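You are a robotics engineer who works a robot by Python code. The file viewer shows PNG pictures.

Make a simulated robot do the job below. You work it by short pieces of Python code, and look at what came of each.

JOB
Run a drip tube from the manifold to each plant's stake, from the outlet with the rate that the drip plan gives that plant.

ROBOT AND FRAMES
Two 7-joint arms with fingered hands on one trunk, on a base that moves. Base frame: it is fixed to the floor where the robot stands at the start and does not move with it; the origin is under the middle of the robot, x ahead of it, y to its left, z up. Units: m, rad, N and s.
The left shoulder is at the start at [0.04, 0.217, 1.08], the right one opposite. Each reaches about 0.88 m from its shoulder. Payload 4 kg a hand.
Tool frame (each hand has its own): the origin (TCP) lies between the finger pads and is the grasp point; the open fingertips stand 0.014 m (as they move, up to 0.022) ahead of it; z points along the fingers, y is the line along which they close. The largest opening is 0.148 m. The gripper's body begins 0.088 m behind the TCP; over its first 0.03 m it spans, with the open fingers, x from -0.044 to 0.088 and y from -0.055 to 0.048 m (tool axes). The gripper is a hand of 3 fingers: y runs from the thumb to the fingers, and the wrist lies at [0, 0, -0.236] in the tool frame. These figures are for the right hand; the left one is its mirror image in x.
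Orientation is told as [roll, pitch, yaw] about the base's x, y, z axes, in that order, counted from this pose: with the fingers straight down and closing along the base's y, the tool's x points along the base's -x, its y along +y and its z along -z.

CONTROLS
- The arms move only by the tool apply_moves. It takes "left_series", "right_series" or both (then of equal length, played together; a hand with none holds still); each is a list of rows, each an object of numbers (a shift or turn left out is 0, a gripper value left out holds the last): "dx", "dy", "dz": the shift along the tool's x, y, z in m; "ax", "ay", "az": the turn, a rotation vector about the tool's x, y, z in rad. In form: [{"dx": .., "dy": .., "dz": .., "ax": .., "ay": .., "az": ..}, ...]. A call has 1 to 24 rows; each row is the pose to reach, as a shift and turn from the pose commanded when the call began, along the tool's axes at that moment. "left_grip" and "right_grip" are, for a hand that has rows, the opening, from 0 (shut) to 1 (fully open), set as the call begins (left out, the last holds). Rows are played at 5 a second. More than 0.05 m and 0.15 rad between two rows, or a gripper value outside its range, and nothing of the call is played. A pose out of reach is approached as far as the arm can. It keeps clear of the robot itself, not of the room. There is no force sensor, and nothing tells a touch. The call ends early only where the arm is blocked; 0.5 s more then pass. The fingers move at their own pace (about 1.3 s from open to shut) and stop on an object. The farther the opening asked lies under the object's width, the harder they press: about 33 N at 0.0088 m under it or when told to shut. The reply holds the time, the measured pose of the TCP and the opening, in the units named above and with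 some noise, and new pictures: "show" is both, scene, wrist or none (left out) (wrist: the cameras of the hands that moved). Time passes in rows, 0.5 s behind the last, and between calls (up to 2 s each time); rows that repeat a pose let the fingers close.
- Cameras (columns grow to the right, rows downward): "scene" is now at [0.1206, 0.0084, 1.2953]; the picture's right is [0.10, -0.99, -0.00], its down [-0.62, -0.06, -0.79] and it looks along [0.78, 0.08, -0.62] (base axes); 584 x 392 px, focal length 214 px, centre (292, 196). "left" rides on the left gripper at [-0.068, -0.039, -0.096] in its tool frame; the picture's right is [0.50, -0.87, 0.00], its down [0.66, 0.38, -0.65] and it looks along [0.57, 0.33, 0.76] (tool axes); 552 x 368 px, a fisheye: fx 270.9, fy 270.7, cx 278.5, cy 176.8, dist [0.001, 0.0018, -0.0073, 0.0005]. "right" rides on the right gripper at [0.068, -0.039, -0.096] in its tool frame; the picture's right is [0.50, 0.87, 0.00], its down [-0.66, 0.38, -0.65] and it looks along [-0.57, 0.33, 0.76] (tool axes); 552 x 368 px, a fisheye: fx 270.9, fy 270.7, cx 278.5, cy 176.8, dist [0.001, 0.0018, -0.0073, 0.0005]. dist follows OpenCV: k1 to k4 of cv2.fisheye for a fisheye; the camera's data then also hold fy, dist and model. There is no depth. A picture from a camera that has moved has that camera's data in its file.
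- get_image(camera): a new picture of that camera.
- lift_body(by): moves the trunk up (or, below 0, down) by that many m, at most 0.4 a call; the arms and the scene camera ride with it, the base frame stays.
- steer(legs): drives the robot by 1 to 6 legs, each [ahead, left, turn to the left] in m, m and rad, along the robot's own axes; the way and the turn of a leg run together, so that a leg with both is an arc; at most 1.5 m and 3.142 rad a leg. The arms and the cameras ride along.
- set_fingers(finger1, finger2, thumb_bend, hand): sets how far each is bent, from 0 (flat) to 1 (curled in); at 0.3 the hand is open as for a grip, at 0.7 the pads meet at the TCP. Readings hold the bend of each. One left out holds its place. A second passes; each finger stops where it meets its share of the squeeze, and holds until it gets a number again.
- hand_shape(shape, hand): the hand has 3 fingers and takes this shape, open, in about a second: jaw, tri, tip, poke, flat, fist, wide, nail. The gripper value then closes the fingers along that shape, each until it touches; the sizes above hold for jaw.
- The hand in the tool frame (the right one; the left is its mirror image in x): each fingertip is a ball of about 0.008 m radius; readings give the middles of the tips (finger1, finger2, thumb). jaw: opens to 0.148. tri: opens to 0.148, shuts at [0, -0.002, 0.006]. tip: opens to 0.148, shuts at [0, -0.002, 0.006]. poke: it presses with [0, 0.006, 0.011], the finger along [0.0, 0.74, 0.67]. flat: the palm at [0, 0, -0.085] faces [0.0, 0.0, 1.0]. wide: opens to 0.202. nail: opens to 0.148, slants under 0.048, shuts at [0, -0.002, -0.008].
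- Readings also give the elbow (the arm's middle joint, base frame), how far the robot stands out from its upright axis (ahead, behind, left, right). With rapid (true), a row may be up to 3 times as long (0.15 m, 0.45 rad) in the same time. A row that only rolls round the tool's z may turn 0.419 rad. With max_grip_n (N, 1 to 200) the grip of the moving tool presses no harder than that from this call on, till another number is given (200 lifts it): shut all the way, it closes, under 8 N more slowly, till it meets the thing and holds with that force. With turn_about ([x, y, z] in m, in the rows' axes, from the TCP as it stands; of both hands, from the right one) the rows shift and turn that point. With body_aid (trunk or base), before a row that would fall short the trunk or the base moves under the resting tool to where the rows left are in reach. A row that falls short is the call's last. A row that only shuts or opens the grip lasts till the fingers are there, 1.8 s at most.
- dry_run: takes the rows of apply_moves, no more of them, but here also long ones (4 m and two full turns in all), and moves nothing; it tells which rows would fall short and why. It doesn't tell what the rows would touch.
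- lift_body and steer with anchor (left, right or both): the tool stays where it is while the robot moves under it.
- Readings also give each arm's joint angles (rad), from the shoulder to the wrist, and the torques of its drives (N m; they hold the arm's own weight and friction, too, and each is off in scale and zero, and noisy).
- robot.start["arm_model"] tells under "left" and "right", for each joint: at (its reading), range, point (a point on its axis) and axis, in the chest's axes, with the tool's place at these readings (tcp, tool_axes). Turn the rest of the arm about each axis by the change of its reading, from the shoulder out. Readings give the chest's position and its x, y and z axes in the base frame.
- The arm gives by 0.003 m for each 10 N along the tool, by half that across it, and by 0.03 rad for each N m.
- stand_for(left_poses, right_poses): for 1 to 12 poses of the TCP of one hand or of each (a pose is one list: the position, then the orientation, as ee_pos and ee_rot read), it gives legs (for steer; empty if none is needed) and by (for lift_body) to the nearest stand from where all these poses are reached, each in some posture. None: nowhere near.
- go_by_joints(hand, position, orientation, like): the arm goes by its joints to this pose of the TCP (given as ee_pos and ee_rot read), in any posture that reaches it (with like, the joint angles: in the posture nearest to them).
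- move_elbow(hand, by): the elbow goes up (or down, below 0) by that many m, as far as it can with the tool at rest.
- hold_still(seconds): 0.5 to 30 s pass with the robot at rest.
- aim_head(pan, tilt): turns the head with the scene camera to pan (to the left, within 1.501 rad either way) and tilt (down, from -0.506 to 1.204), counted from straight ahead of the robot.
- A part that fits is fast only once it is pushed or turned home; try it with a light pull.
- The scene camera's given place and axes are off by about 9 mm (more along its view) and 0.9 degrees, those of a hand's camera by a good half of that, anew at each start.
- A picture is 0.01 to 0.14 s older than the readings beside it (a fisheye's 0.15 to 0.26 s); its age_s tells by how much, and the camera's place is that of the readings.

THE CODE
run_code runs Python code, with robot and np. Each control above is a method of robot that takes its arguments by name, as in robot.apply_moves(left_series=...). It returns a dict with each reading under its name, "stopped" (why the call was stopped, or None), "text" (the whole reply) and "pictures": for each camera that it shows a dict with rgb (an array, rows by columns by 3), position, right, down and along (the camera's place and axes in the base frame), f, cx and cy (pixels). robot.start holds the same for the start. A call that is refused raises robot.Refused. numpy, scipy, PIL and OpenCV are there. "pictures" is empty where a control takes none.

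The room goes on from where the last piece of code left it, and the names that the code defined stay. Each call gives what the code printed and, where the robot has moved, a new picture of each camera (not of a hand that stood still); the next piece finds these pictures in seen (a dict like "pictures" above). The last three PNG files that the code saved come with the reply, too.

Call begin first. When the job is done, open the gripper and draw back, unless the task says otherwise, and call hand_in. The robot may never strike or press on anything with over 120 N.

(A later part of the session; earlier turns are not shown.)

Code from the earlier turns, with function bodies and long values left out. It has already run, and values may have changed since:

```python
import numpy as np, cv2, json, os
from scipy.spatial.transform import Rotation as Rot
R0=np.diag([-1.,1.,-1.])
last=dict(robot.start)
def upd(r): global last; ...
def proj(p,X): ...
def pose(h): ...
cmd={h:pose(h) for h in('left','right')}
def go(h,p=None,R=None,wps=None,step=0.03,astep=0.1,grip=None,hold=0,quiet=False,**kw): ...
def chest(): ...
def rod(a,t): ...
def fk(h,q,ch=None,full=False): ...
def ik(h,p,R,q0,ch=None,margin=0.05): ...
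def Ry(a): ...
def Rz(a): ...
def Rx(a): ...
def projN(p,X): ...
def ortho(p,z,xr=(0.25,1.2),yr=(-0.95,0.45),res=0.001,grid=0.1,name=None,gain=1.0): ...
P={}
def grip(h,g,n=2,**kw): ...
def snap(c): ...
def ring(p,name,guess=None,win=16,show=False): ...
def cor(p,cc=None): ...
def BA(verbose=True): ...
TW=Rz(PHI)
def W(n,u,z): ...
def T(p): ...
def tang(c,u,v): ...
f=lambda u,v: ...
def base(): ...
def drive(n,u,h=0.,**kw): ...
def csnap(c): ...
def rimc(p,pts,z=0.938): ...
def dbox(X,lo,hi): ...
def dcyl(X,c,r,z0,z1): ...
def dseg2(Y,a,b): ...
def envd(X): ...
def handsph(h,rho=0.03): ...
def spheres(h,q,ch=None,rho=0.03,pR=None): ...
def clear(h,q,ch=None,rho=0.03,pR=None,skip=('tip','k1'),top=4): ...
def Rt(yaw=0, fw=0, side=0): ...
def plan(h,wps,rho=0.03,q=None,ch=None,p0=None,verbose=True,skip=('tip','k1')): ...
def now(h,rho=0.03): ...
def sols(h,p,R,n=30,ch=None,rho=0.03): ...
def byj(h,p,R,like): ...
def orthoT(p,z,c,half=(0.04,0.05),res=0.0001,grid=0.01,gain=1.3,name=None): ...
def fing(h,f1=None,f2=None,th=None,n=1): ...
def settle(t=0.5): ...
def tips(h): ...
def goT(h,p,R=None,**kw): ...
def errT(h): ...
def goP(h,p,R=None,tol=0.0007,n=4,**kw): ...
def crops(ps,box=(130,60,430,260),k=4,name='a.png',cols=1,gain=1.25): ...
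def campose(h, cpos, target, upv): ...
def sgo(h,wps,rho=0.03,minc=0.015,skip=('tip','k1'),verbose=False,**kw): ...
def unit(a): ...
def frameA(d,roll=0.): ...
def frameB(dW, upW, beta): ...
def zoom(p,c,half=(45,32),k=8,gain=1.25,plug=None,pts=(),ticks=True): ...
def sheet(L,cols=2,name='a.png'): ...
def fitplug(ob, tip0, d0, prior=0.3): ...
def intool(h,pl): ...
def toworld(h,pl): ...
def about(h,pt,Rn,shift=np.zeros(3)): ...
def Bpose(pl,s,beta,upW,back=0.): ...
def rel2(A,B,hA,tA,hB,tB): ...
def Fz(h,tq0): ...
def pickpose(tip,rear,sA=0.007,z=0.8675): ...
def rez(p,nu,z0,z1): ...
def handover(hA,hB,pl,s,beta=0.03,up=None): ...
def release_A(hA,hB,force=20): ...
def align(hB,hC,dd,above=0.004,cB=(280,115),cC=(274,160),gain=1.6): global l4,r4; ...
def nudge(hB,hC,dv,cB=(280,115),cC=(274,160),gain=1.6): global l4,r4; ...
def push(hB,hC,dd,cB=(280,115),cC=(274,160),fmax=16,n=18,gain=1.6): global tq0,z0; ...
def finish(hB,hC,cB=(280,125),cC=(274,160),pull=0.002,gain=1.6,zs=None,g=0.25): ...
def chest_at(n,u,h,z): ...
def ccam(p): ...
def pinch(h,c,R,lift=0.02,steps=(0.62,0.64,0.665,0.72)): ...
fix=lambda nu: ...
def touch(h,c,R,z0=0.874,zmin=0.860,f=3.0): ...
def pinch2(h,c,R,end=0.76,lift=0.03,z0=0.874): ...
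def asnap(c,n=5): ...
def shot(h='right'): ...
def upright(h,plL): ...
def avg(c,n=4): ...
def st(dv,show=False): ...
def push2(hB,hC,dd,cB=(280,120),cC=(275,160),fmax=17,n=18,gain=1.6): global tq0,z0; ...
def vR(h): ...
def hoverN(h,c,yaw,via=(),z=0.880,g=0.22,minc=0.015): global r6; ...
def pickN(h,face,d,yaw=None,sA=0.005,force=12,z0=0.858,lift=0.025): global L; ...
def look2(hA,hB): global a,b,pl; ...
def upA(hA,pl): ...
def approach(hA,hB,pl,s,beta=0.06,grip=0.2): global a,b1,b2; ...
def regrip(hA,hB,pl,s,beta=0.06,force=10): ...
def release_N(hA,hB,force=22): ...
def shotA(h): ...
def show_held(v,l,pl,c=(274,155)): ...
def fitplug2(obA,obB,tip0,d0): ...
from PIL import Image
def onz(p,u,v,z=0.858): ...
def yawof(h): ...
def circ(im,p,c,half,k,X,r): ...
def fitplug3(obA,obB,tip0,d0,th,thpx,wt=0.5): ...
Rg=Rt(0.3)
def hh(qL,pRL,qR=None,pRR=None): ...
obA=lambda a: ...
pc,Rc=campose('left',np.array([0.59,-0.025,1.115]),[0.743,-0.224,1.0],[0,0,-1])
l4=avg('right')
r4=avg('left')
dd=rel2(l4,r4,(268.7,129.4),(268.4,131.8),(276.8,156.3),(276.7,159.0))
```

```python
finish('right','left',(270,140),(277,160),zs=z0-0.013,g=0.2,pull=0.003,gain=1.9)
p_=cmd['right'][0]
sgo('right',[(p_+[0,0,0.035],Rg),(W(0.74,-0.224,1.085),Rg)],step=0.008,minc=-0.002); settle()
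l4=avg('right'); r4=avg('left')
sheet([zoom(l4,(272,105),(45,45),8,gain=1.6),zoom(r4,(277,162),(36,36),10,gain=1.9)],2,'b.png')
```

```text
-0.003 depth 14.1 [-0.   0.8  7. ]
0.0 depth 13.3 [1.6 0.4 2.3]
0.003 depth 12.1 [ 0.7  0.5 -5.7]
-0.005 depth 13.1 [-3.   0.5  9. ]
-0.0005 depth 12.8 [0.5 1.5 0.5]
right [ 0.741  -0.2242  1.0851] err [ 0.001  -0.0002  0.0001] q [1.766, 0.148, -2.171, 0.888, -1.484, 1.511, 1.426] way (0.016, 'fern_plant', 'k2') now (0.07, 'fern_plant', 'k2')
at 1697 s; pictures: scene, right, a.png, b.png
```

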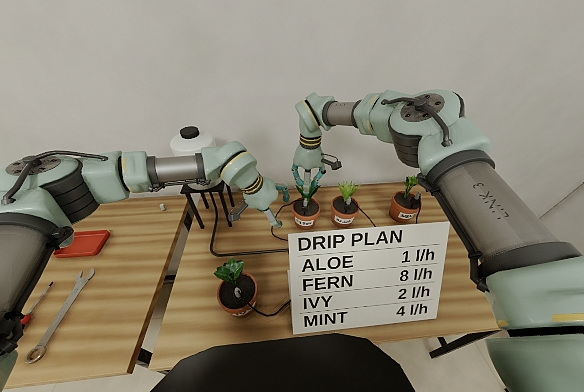

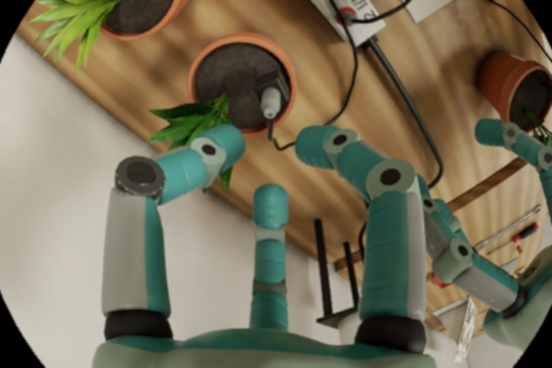

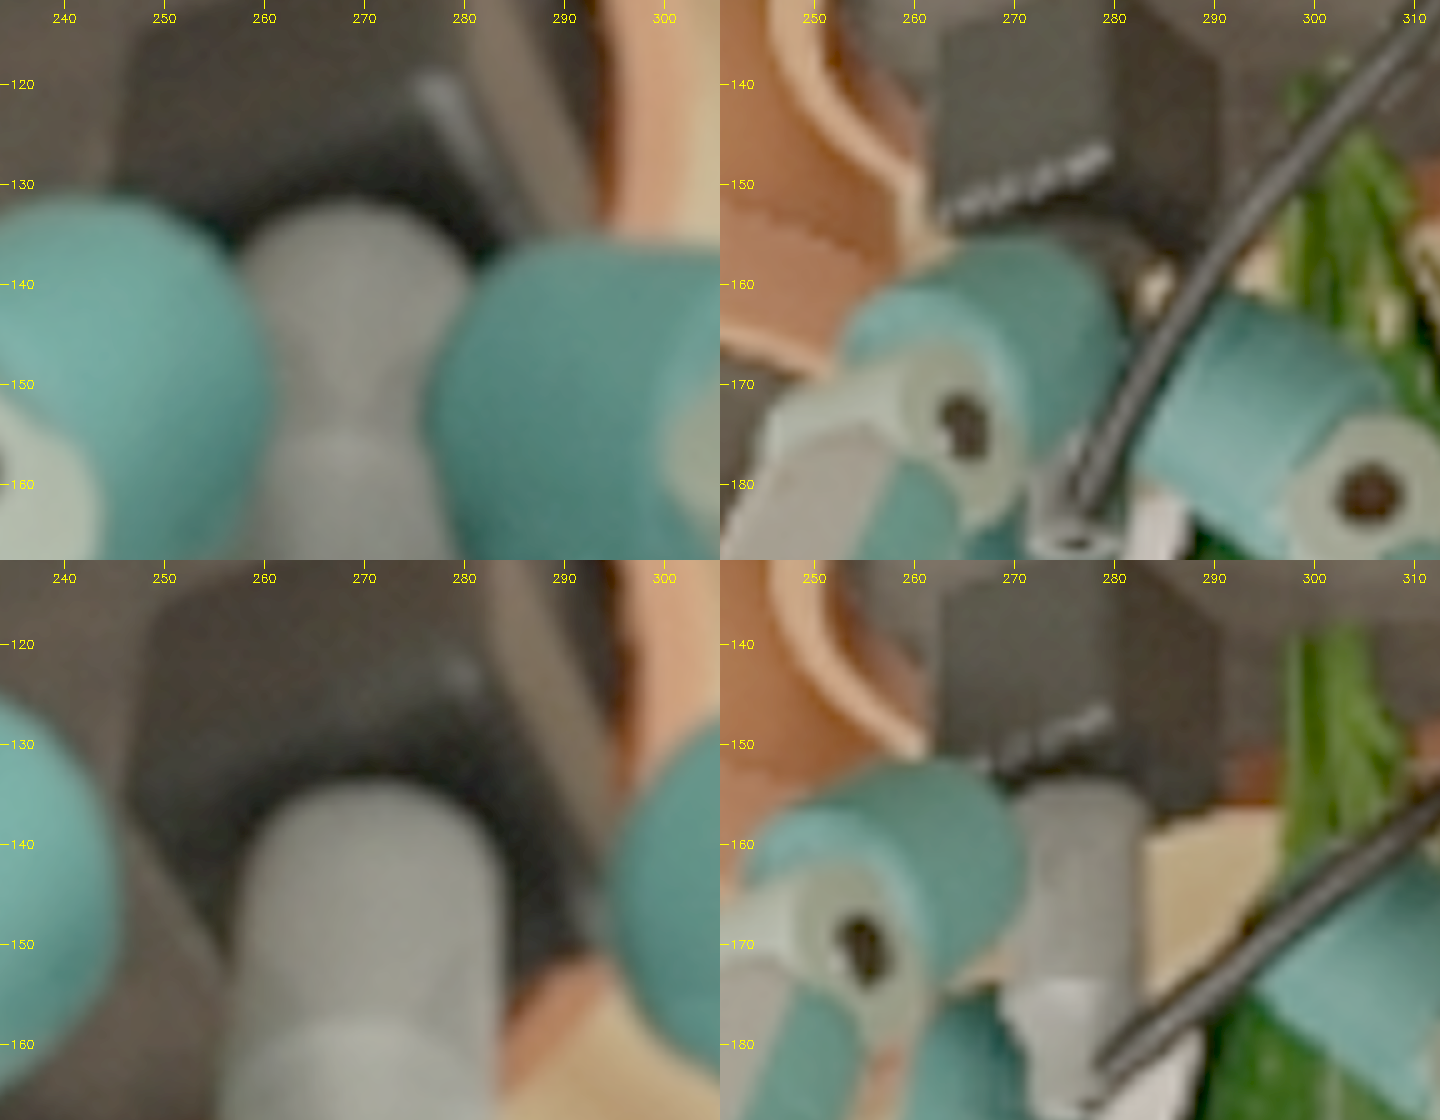

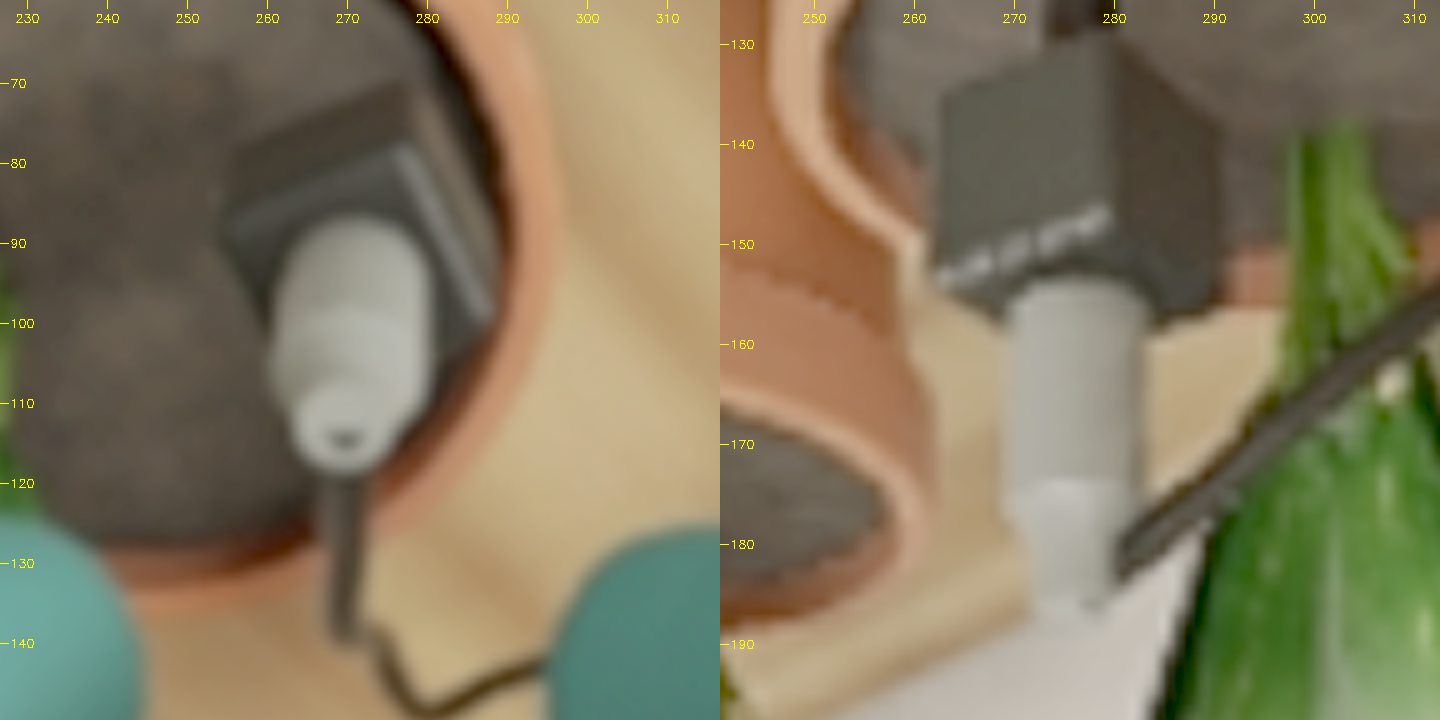

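```python
sgo('right',[(W(0.73,-0.24,1.15),Rg)]); settle()
v_=avg('left')
ims=[zoom(v_,proj(v_,P[k]+[0,0,0.01]),(30,30),8,gain=1.8) for k in('fern','aloe','mint')]
sheet(ims,3,'b.png')
sgo('left',[(pc+W(-0.015,0.02,0.06),Rc),(W(0.58,0.02,1.21),Rc),(W(0.52,0.17,1.22),Rt(2.6))],rho=0.055)
Ri=Rt(1.2,-0.25)
plan('right',[(W(0.69,-0.30,1.13),Ri),(W(0.665,-0.30,1.08),Ri)])
for y in (0.3,1.2,1.9):
    R_=Rt(y); print(y,T(R_@np.array([-0.566,0.327,0.756])).round(2),T(R_@np.array([0.068,-0.039,-0.096])).round(3))
```

```text
right [ 0.7291 -0.242   1.1489] err [-0.0009 -0.002  -0.0011] q [1.895, 0.211, -2.169, 0.995, -1.478, 1.59, 1.41] way (0.092, 'fern_plant', 'k2') now (0.133, 'fern_plant', 'k2')
left [0.5226 0.1699 1.22  ] err [ 0.0026 -0.0001  0.    ] q [2.119, 0.951, -1.885, 2.004, -1.847, 1.904, 1.426] way (0.055, 'sign', 'k2') now (0.206, 'tank', 'k2')
[ 0.69 -0.3   1.13] ik 0.000 q [ 1.83  0.25 -2.24  0.85 -1.46  1.88  0.18] elb [ 0.49 -0.39  1.41] 
   way [(0.114, 'aloe_plant', 'k2'), (0.121, 'fern_plant', 'k2'), (0.131, 'sign', 'k2')] end [(0.114, 'aloe_plant', 'k2'), (0.121, 'fern_plant', 'k2')]
[ 0.665 -0.3    1.08 ] ik 0.000 q [ 1.79  0.33 -2.21  1.06 -1.47  1.7   0.38] elb [ 0.49 -0.42  1.39] 
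   way [(0.084, 'aloe_plant', 'k2'), (0.093, 'sign', 'k2'), (0.095, 'fern_plant', 'k2')] end [(0.084, 'aloe_plant', 'k2'), (0.093, 'sign', 'k2')]
0.3 [ 0.44  0.48 -0.76] [-0.053 -0.057  0.096]
1.2 [-0.1   0.65 -0.76] [ 0.012 -0.078  0.096]
1.9 [-0.49  0.43 -0.76] [ 0.059 -0.052  0.096]
at 1702 s; pictures: scene, right, left, b.png
```

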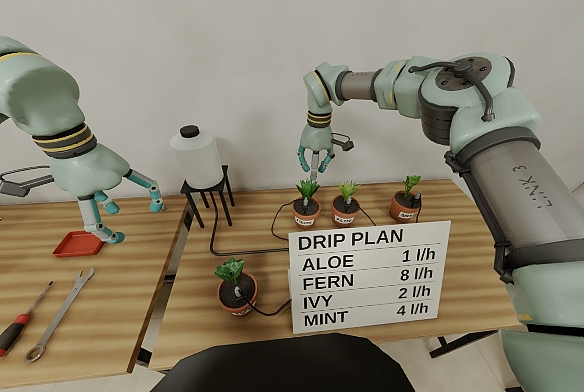

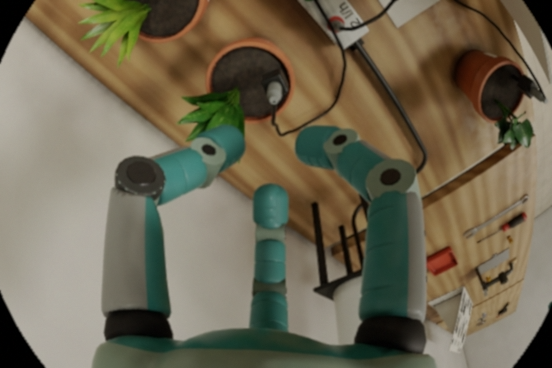

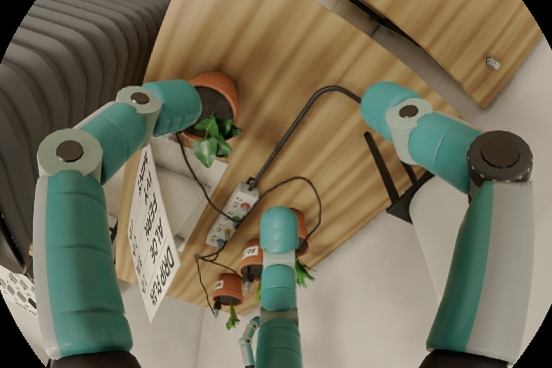

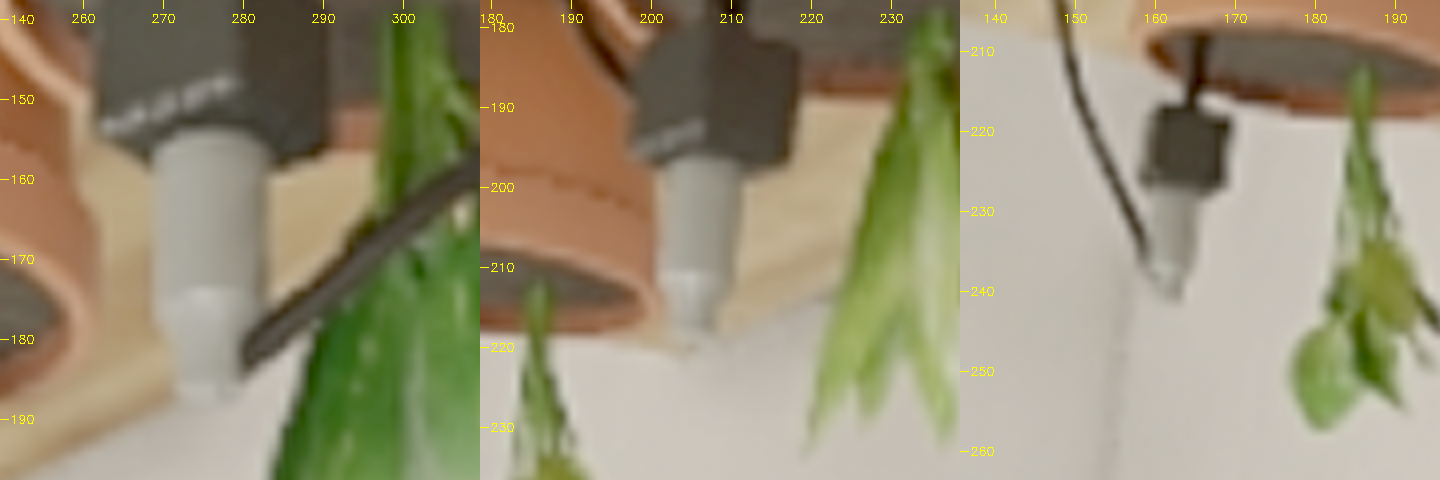

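```python
sgo('right',[(W(0.68,-0.30,1.15),Rt(1.4)),(W(0.655,-0.30,1.12),Rt(2.6,0.1))],rho=0.04,grip=0.35); settle()
r_=avg('right',6)
c_=proj(r_,W(0.648,-0.296,0.90))
Image.fromarray(np.rot90(zoom(r_,c_,(130,75),5,gain=1.4,ticks=False),2)).save('a.png')
orthoT(r_,0.90,(0.64,-0.33),(0.22,0.45),res=0.0007,grid=0.1,name='b.png')
```

```text
right [ 0.6554 -0.3025  1.1203] err [ 0.0004 -0.0025  0.0003] q [1.99, 0.534, -2.185, 1.614, -1.66, 1.325, -0.471] way (0.063, 'sign', 'k2') now (0.064, 'sign', 'k2')
at 1709 s; pictures: scene, right, a.png, b.png
```

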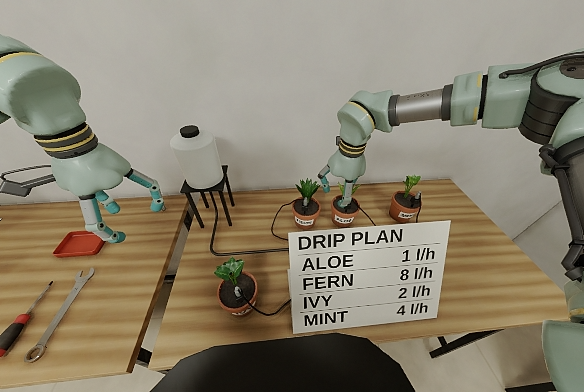

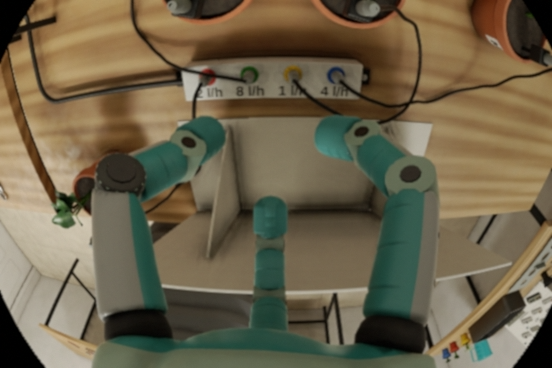

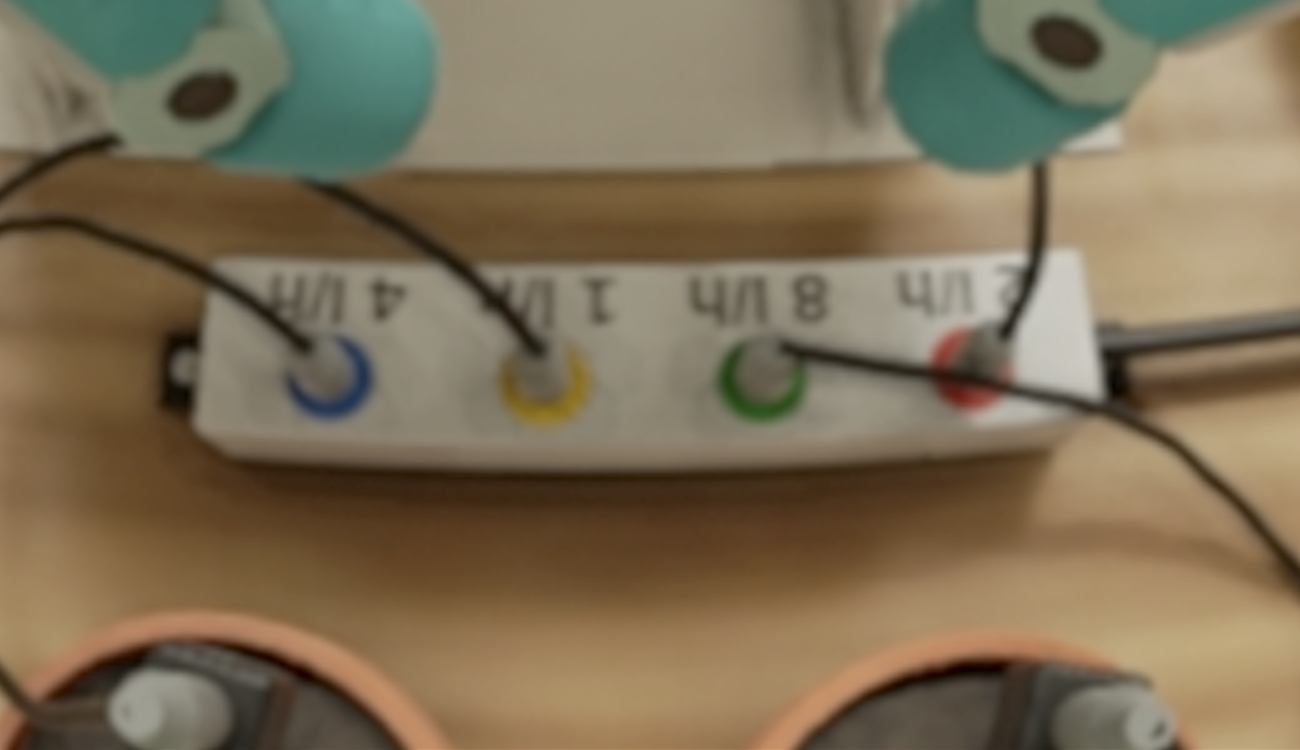

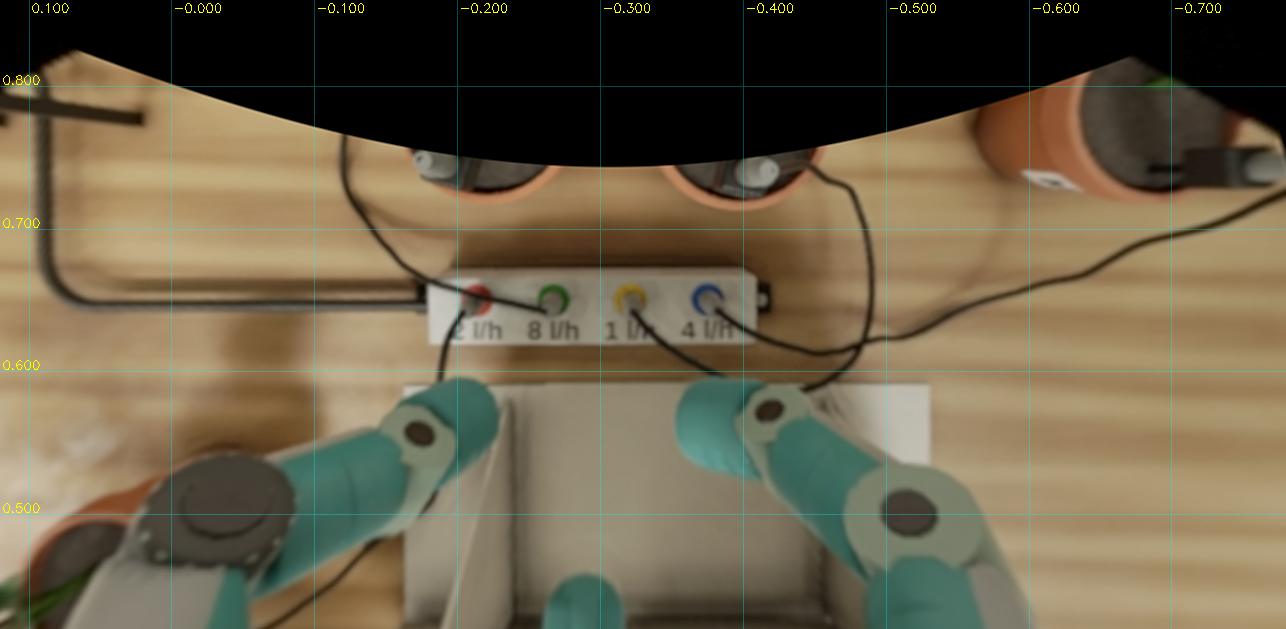

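```python
pr_,Rr_=campose('right',np.array([0.665,-0.56,1.10]),[0.648,-0.36,0.90],[0,0,-1])
pl_,Rl_=campose('left',np.array([0.40,0.24,1.06]),[0.446,-0.01,1.0],[0,0,-1])
print(T(pr_),Rot.from_matrix(TW.T@Rr_@R0.T).as_euler('xyz').round(2),T(pl_),Rot.from_matrix(TW.T@Rl_@R0.T).as_euler('xyz').round(2))
wR=[(W(0.66,-0.40,1.17),Rt(1.6)),(pr_+[0,0,0.1],Rr_),(pr_+[0,0,0.03],Rr_)]
wL=[(pl_+W(0,0.03,0.12),Rl_),(pl_,Rl_)]
plan('right',wR,rho=0.04); plan('left',wL,rho=0.055)
```

```text
[ 0.658  -0.475   1.0101] [ 0.04 -0.06  1.13] [0.4219 0.1222 1.0281] [0.35 0.53 2.37]
[ 0.66 -0.4   1.17] ik 0.000 q [ 2.07  0.64 -2.25  1.4  -1.56  1.56  0.07] elb [ 0.42 -0.52  1.47] 
   way [(0.07, 'sign', 'k2'), (0.144, 'fern_plant', 'k2'), (0.148, 'aloe_plant', 'k2')] end [(0.124, 'sign', 'k2'), (0.163, 'aloe_plant', 'k2')]
[ 0.658  -0.475   1.1101] ik 0.000 q [ 1.95  0.78 -2.26  1.31 -1.53  1.47  0.36] elb [ 0.4  -0.56  1.42] 
   way [(0.075, 'sign', 'k2'), (0.133, 'strut', 'k2'), (0.141, 'aloe_plant', 'k2')] end [(0.075, 'sign', 'k2'), (0.133, 'strut', 'k2')]
[ 0.658  -0.475   1.0401] ik 0.000 q [ 1.81  0.77 -2.24  1.29 -1.53  1.32  0.42] elb [ 0.41 -0.56  1.38] 
   way [(0.07, 'sign', 'k2'), (0.114, 'strut', 'k2'), (0.119, 'aloe_plant', 'k2')] end [(0.077, 'sign', 'k3'), (0.102, 'strut', 'k2')]
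[0.4219 0.1522 1.1481] ik 0.000 q [ 1.87  1.52 -1.86  2.35 -1.53  1.23  1.1 ] elb [0.19 0.47 1.34] 
   way [(0.189, 'ivy_plant', 'k2'), (0.244, 'ivy_stake', 'k2'), (0.253, 'ivy', 'k2')] end [(0.189, 'ivy_plant', 'k2'), (0.244, 'ivy_stake', 'k2')]
[0.4219 0.1222 1.0281] ik 0.000 q [ 1.58  1.38 -2.05  2.33 -1.76  0.78  1.3 ] elb [0.24 0.46 1.32] 
   way [(0.084, 'ivy_plant', 'k2'), (0.127, 'ivy_stake', 'k2'), (0.142, 'ivy', 'k2')] end [(0.084, 'ivy_plant', 'k2'), (0.127, 'ivy_stake', 'k2')]
at 1709 s; pictures: none, as the robot has not moved
```

```python
sgo('right',wR,rho=0.04); sgo('left',wL,rho=0.055); settle(1)
r_=avg('right',5); v_=avg('left',5)
sheet([np.rot90(zoom(r_,proj(r_,W(0.648,-0.33,0.90)),(50,50),7,gain=1.6,ticks=False),2),np.rot90(zoom(v_,proj(v_,P['ivy']),(50,50),7,gain=1.6,ticks=False),2)])
```

```text
right [ 0.6598 -0.4784  1.0386] err [ 0.0018 -0.0034 -0.0015] q [1.78, 0.799, -2.168, 1.297, -1.602, 1.375, 0.412] way (0.069, 'sign', 'k2') now (0.079, 'sign', 'k3')
left [0.4261 0.1219 1.0296] err [ 0.0042 -0.0003  0.0015] q [1.515, 1.382, -1.979, 2.325, -1.765, 0.792, 1.295] way (0.084, 'ivy_plant', 'k2') now (0.082, 'ivy_plant', 'k2')
at 1718 s; pictures: scene, right, left, a.png
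```

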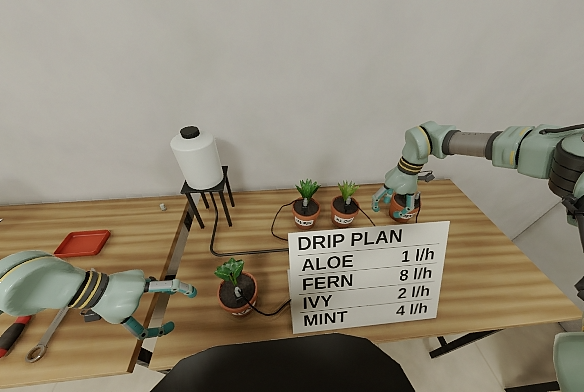

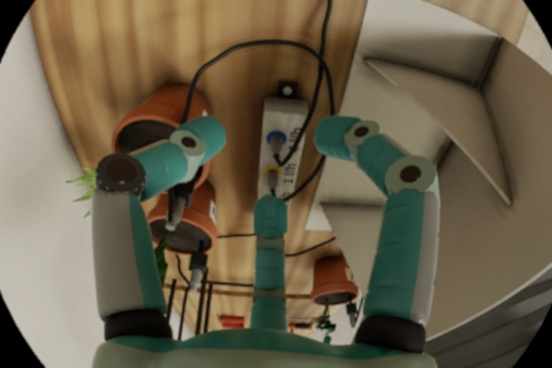

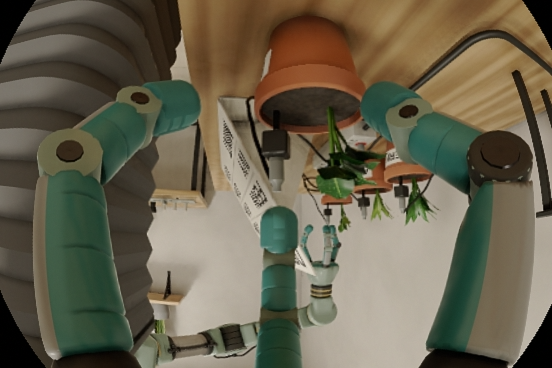

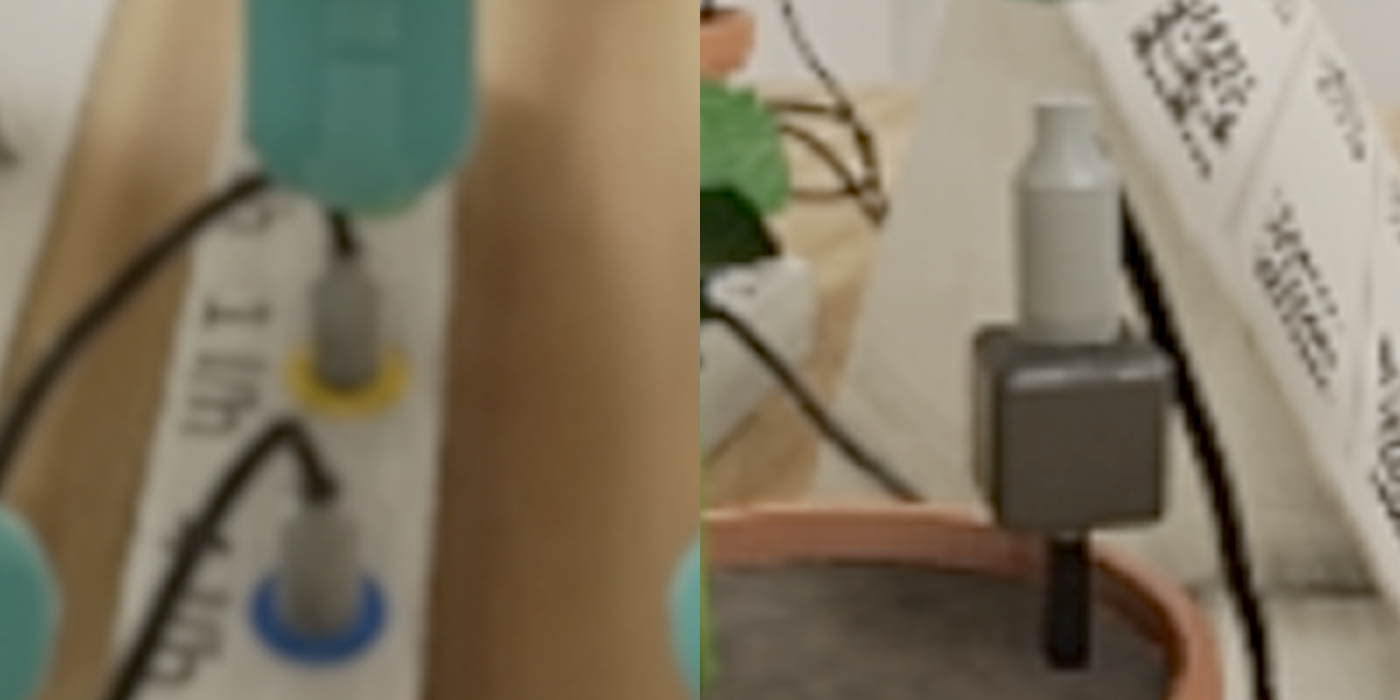

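```python
sgo('right',[(W(0.66,-0.475,1.15),Rr_),(W(0.64,-0.48,1.24),Rt(1.2)),(W(0.50,-0.50,1.26),Rt(1.2))],rho=0.04)
sgo('left',[(pl_+W(0,0.04,0.12),Rl_),(W(0.46,0.24,1.24),Rt(2.3))],rho=0.055)
upd(robot.hand_shape(shape='jaw',hand='left'))
go('right',quiet=True,grip=1.0,hold=5,max_grip_n=200); go('left',quiet=True,grip=1.0,hold=5,max_grip_n=200)
drive(0.0,-0.11,0.0)
upd(robot.hold_still(seconds=3))
L_=[snap('scene')['rgb'] for i in range(3)]
im=np.mean(L_,0).astype(np.uint8)
Image.fromarray(im[110:330,150:470]).resize((1280,880),Image.LANCZOS).save('a.png')
print(T(pose('left')[0]),T(pose('right')[0]),last['left_gripper_width'],last['right_gripper_width'])
```

```text
right [ 0.4971 -0.504   1.2597] err [-0.0029 -0.004  -0.0003] q [2.463, 1.141, -2.192, 1.885, -1.871, 2.047, 0.33] way (0.071, 'sign', 'k2') now (0.169, 'sign', 'k2')
left [0.4619 0.2389 1.2387] err [ 0.0019 -0.0011 -0.0013] q [2.182, 1.204, -1.812, 2.119, -1.97, 2.162, 0.897] way (0.103, 'ivy_plant', 'k2') now (0.258, 'ivy_plant', 'k2')
base [-0.0059 -0.1108  0.0009] [0.491, 0.276, 0.618, 0.615]
[0.3606 0.2367 1.2401] [ 0.3972 -0.5022  1.2605] 0.1481 0.1478
at 1735 s; pictures: scene, right, left, a.png
```

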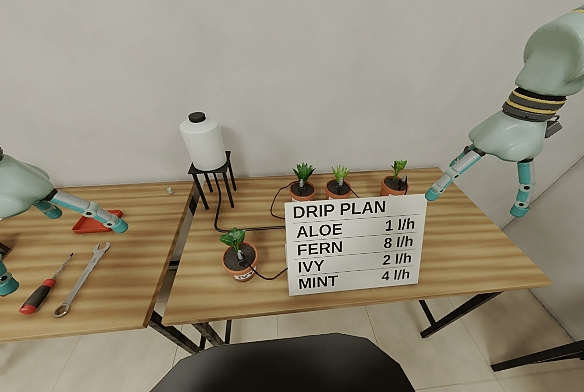

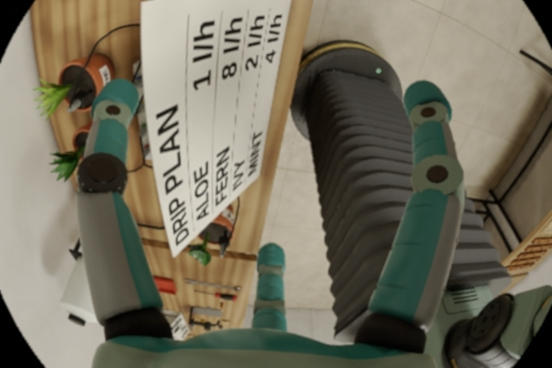

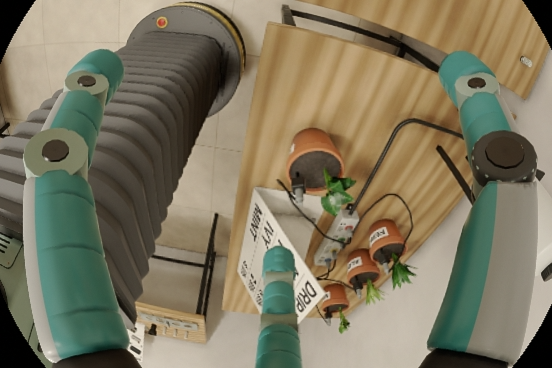

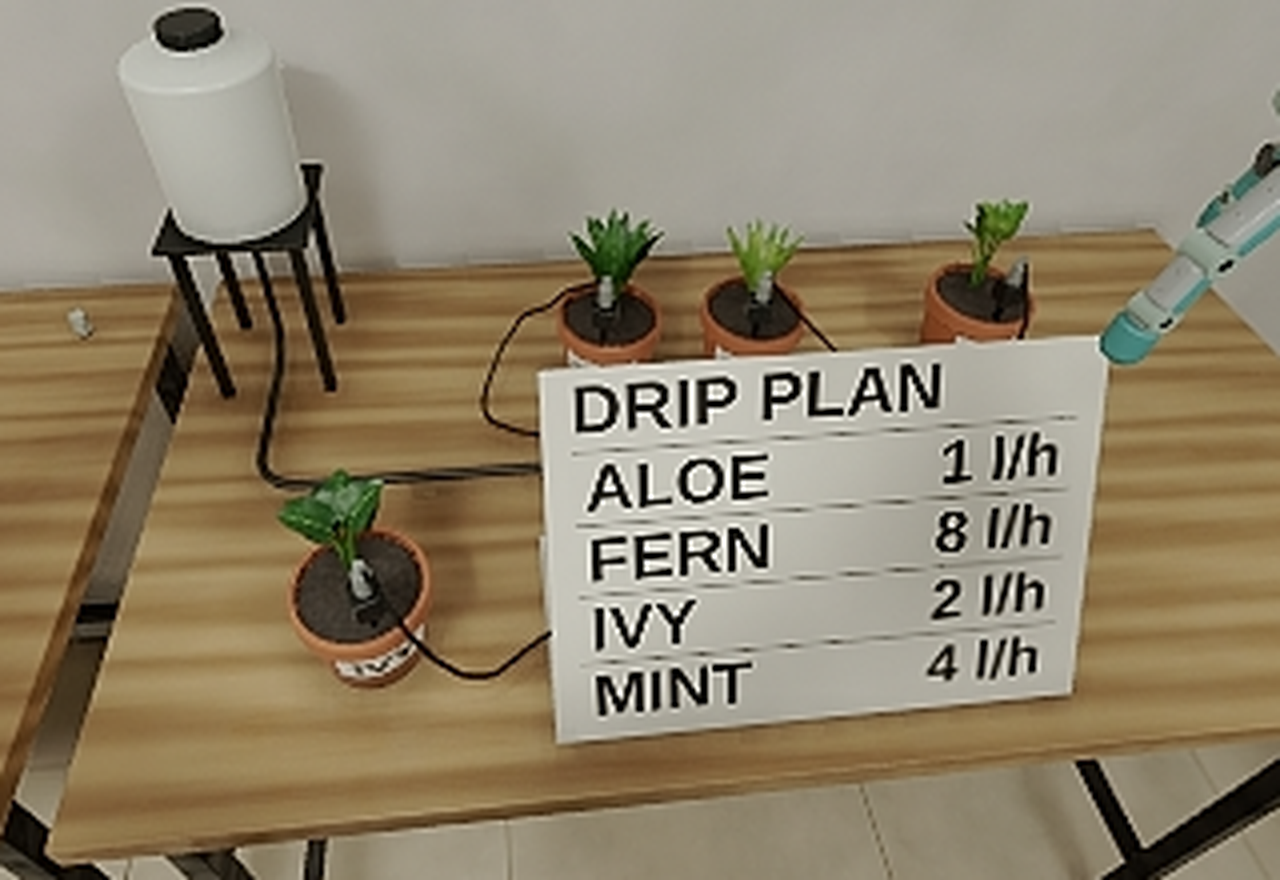

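Request:
hand_in()

```text
Handed in.
```

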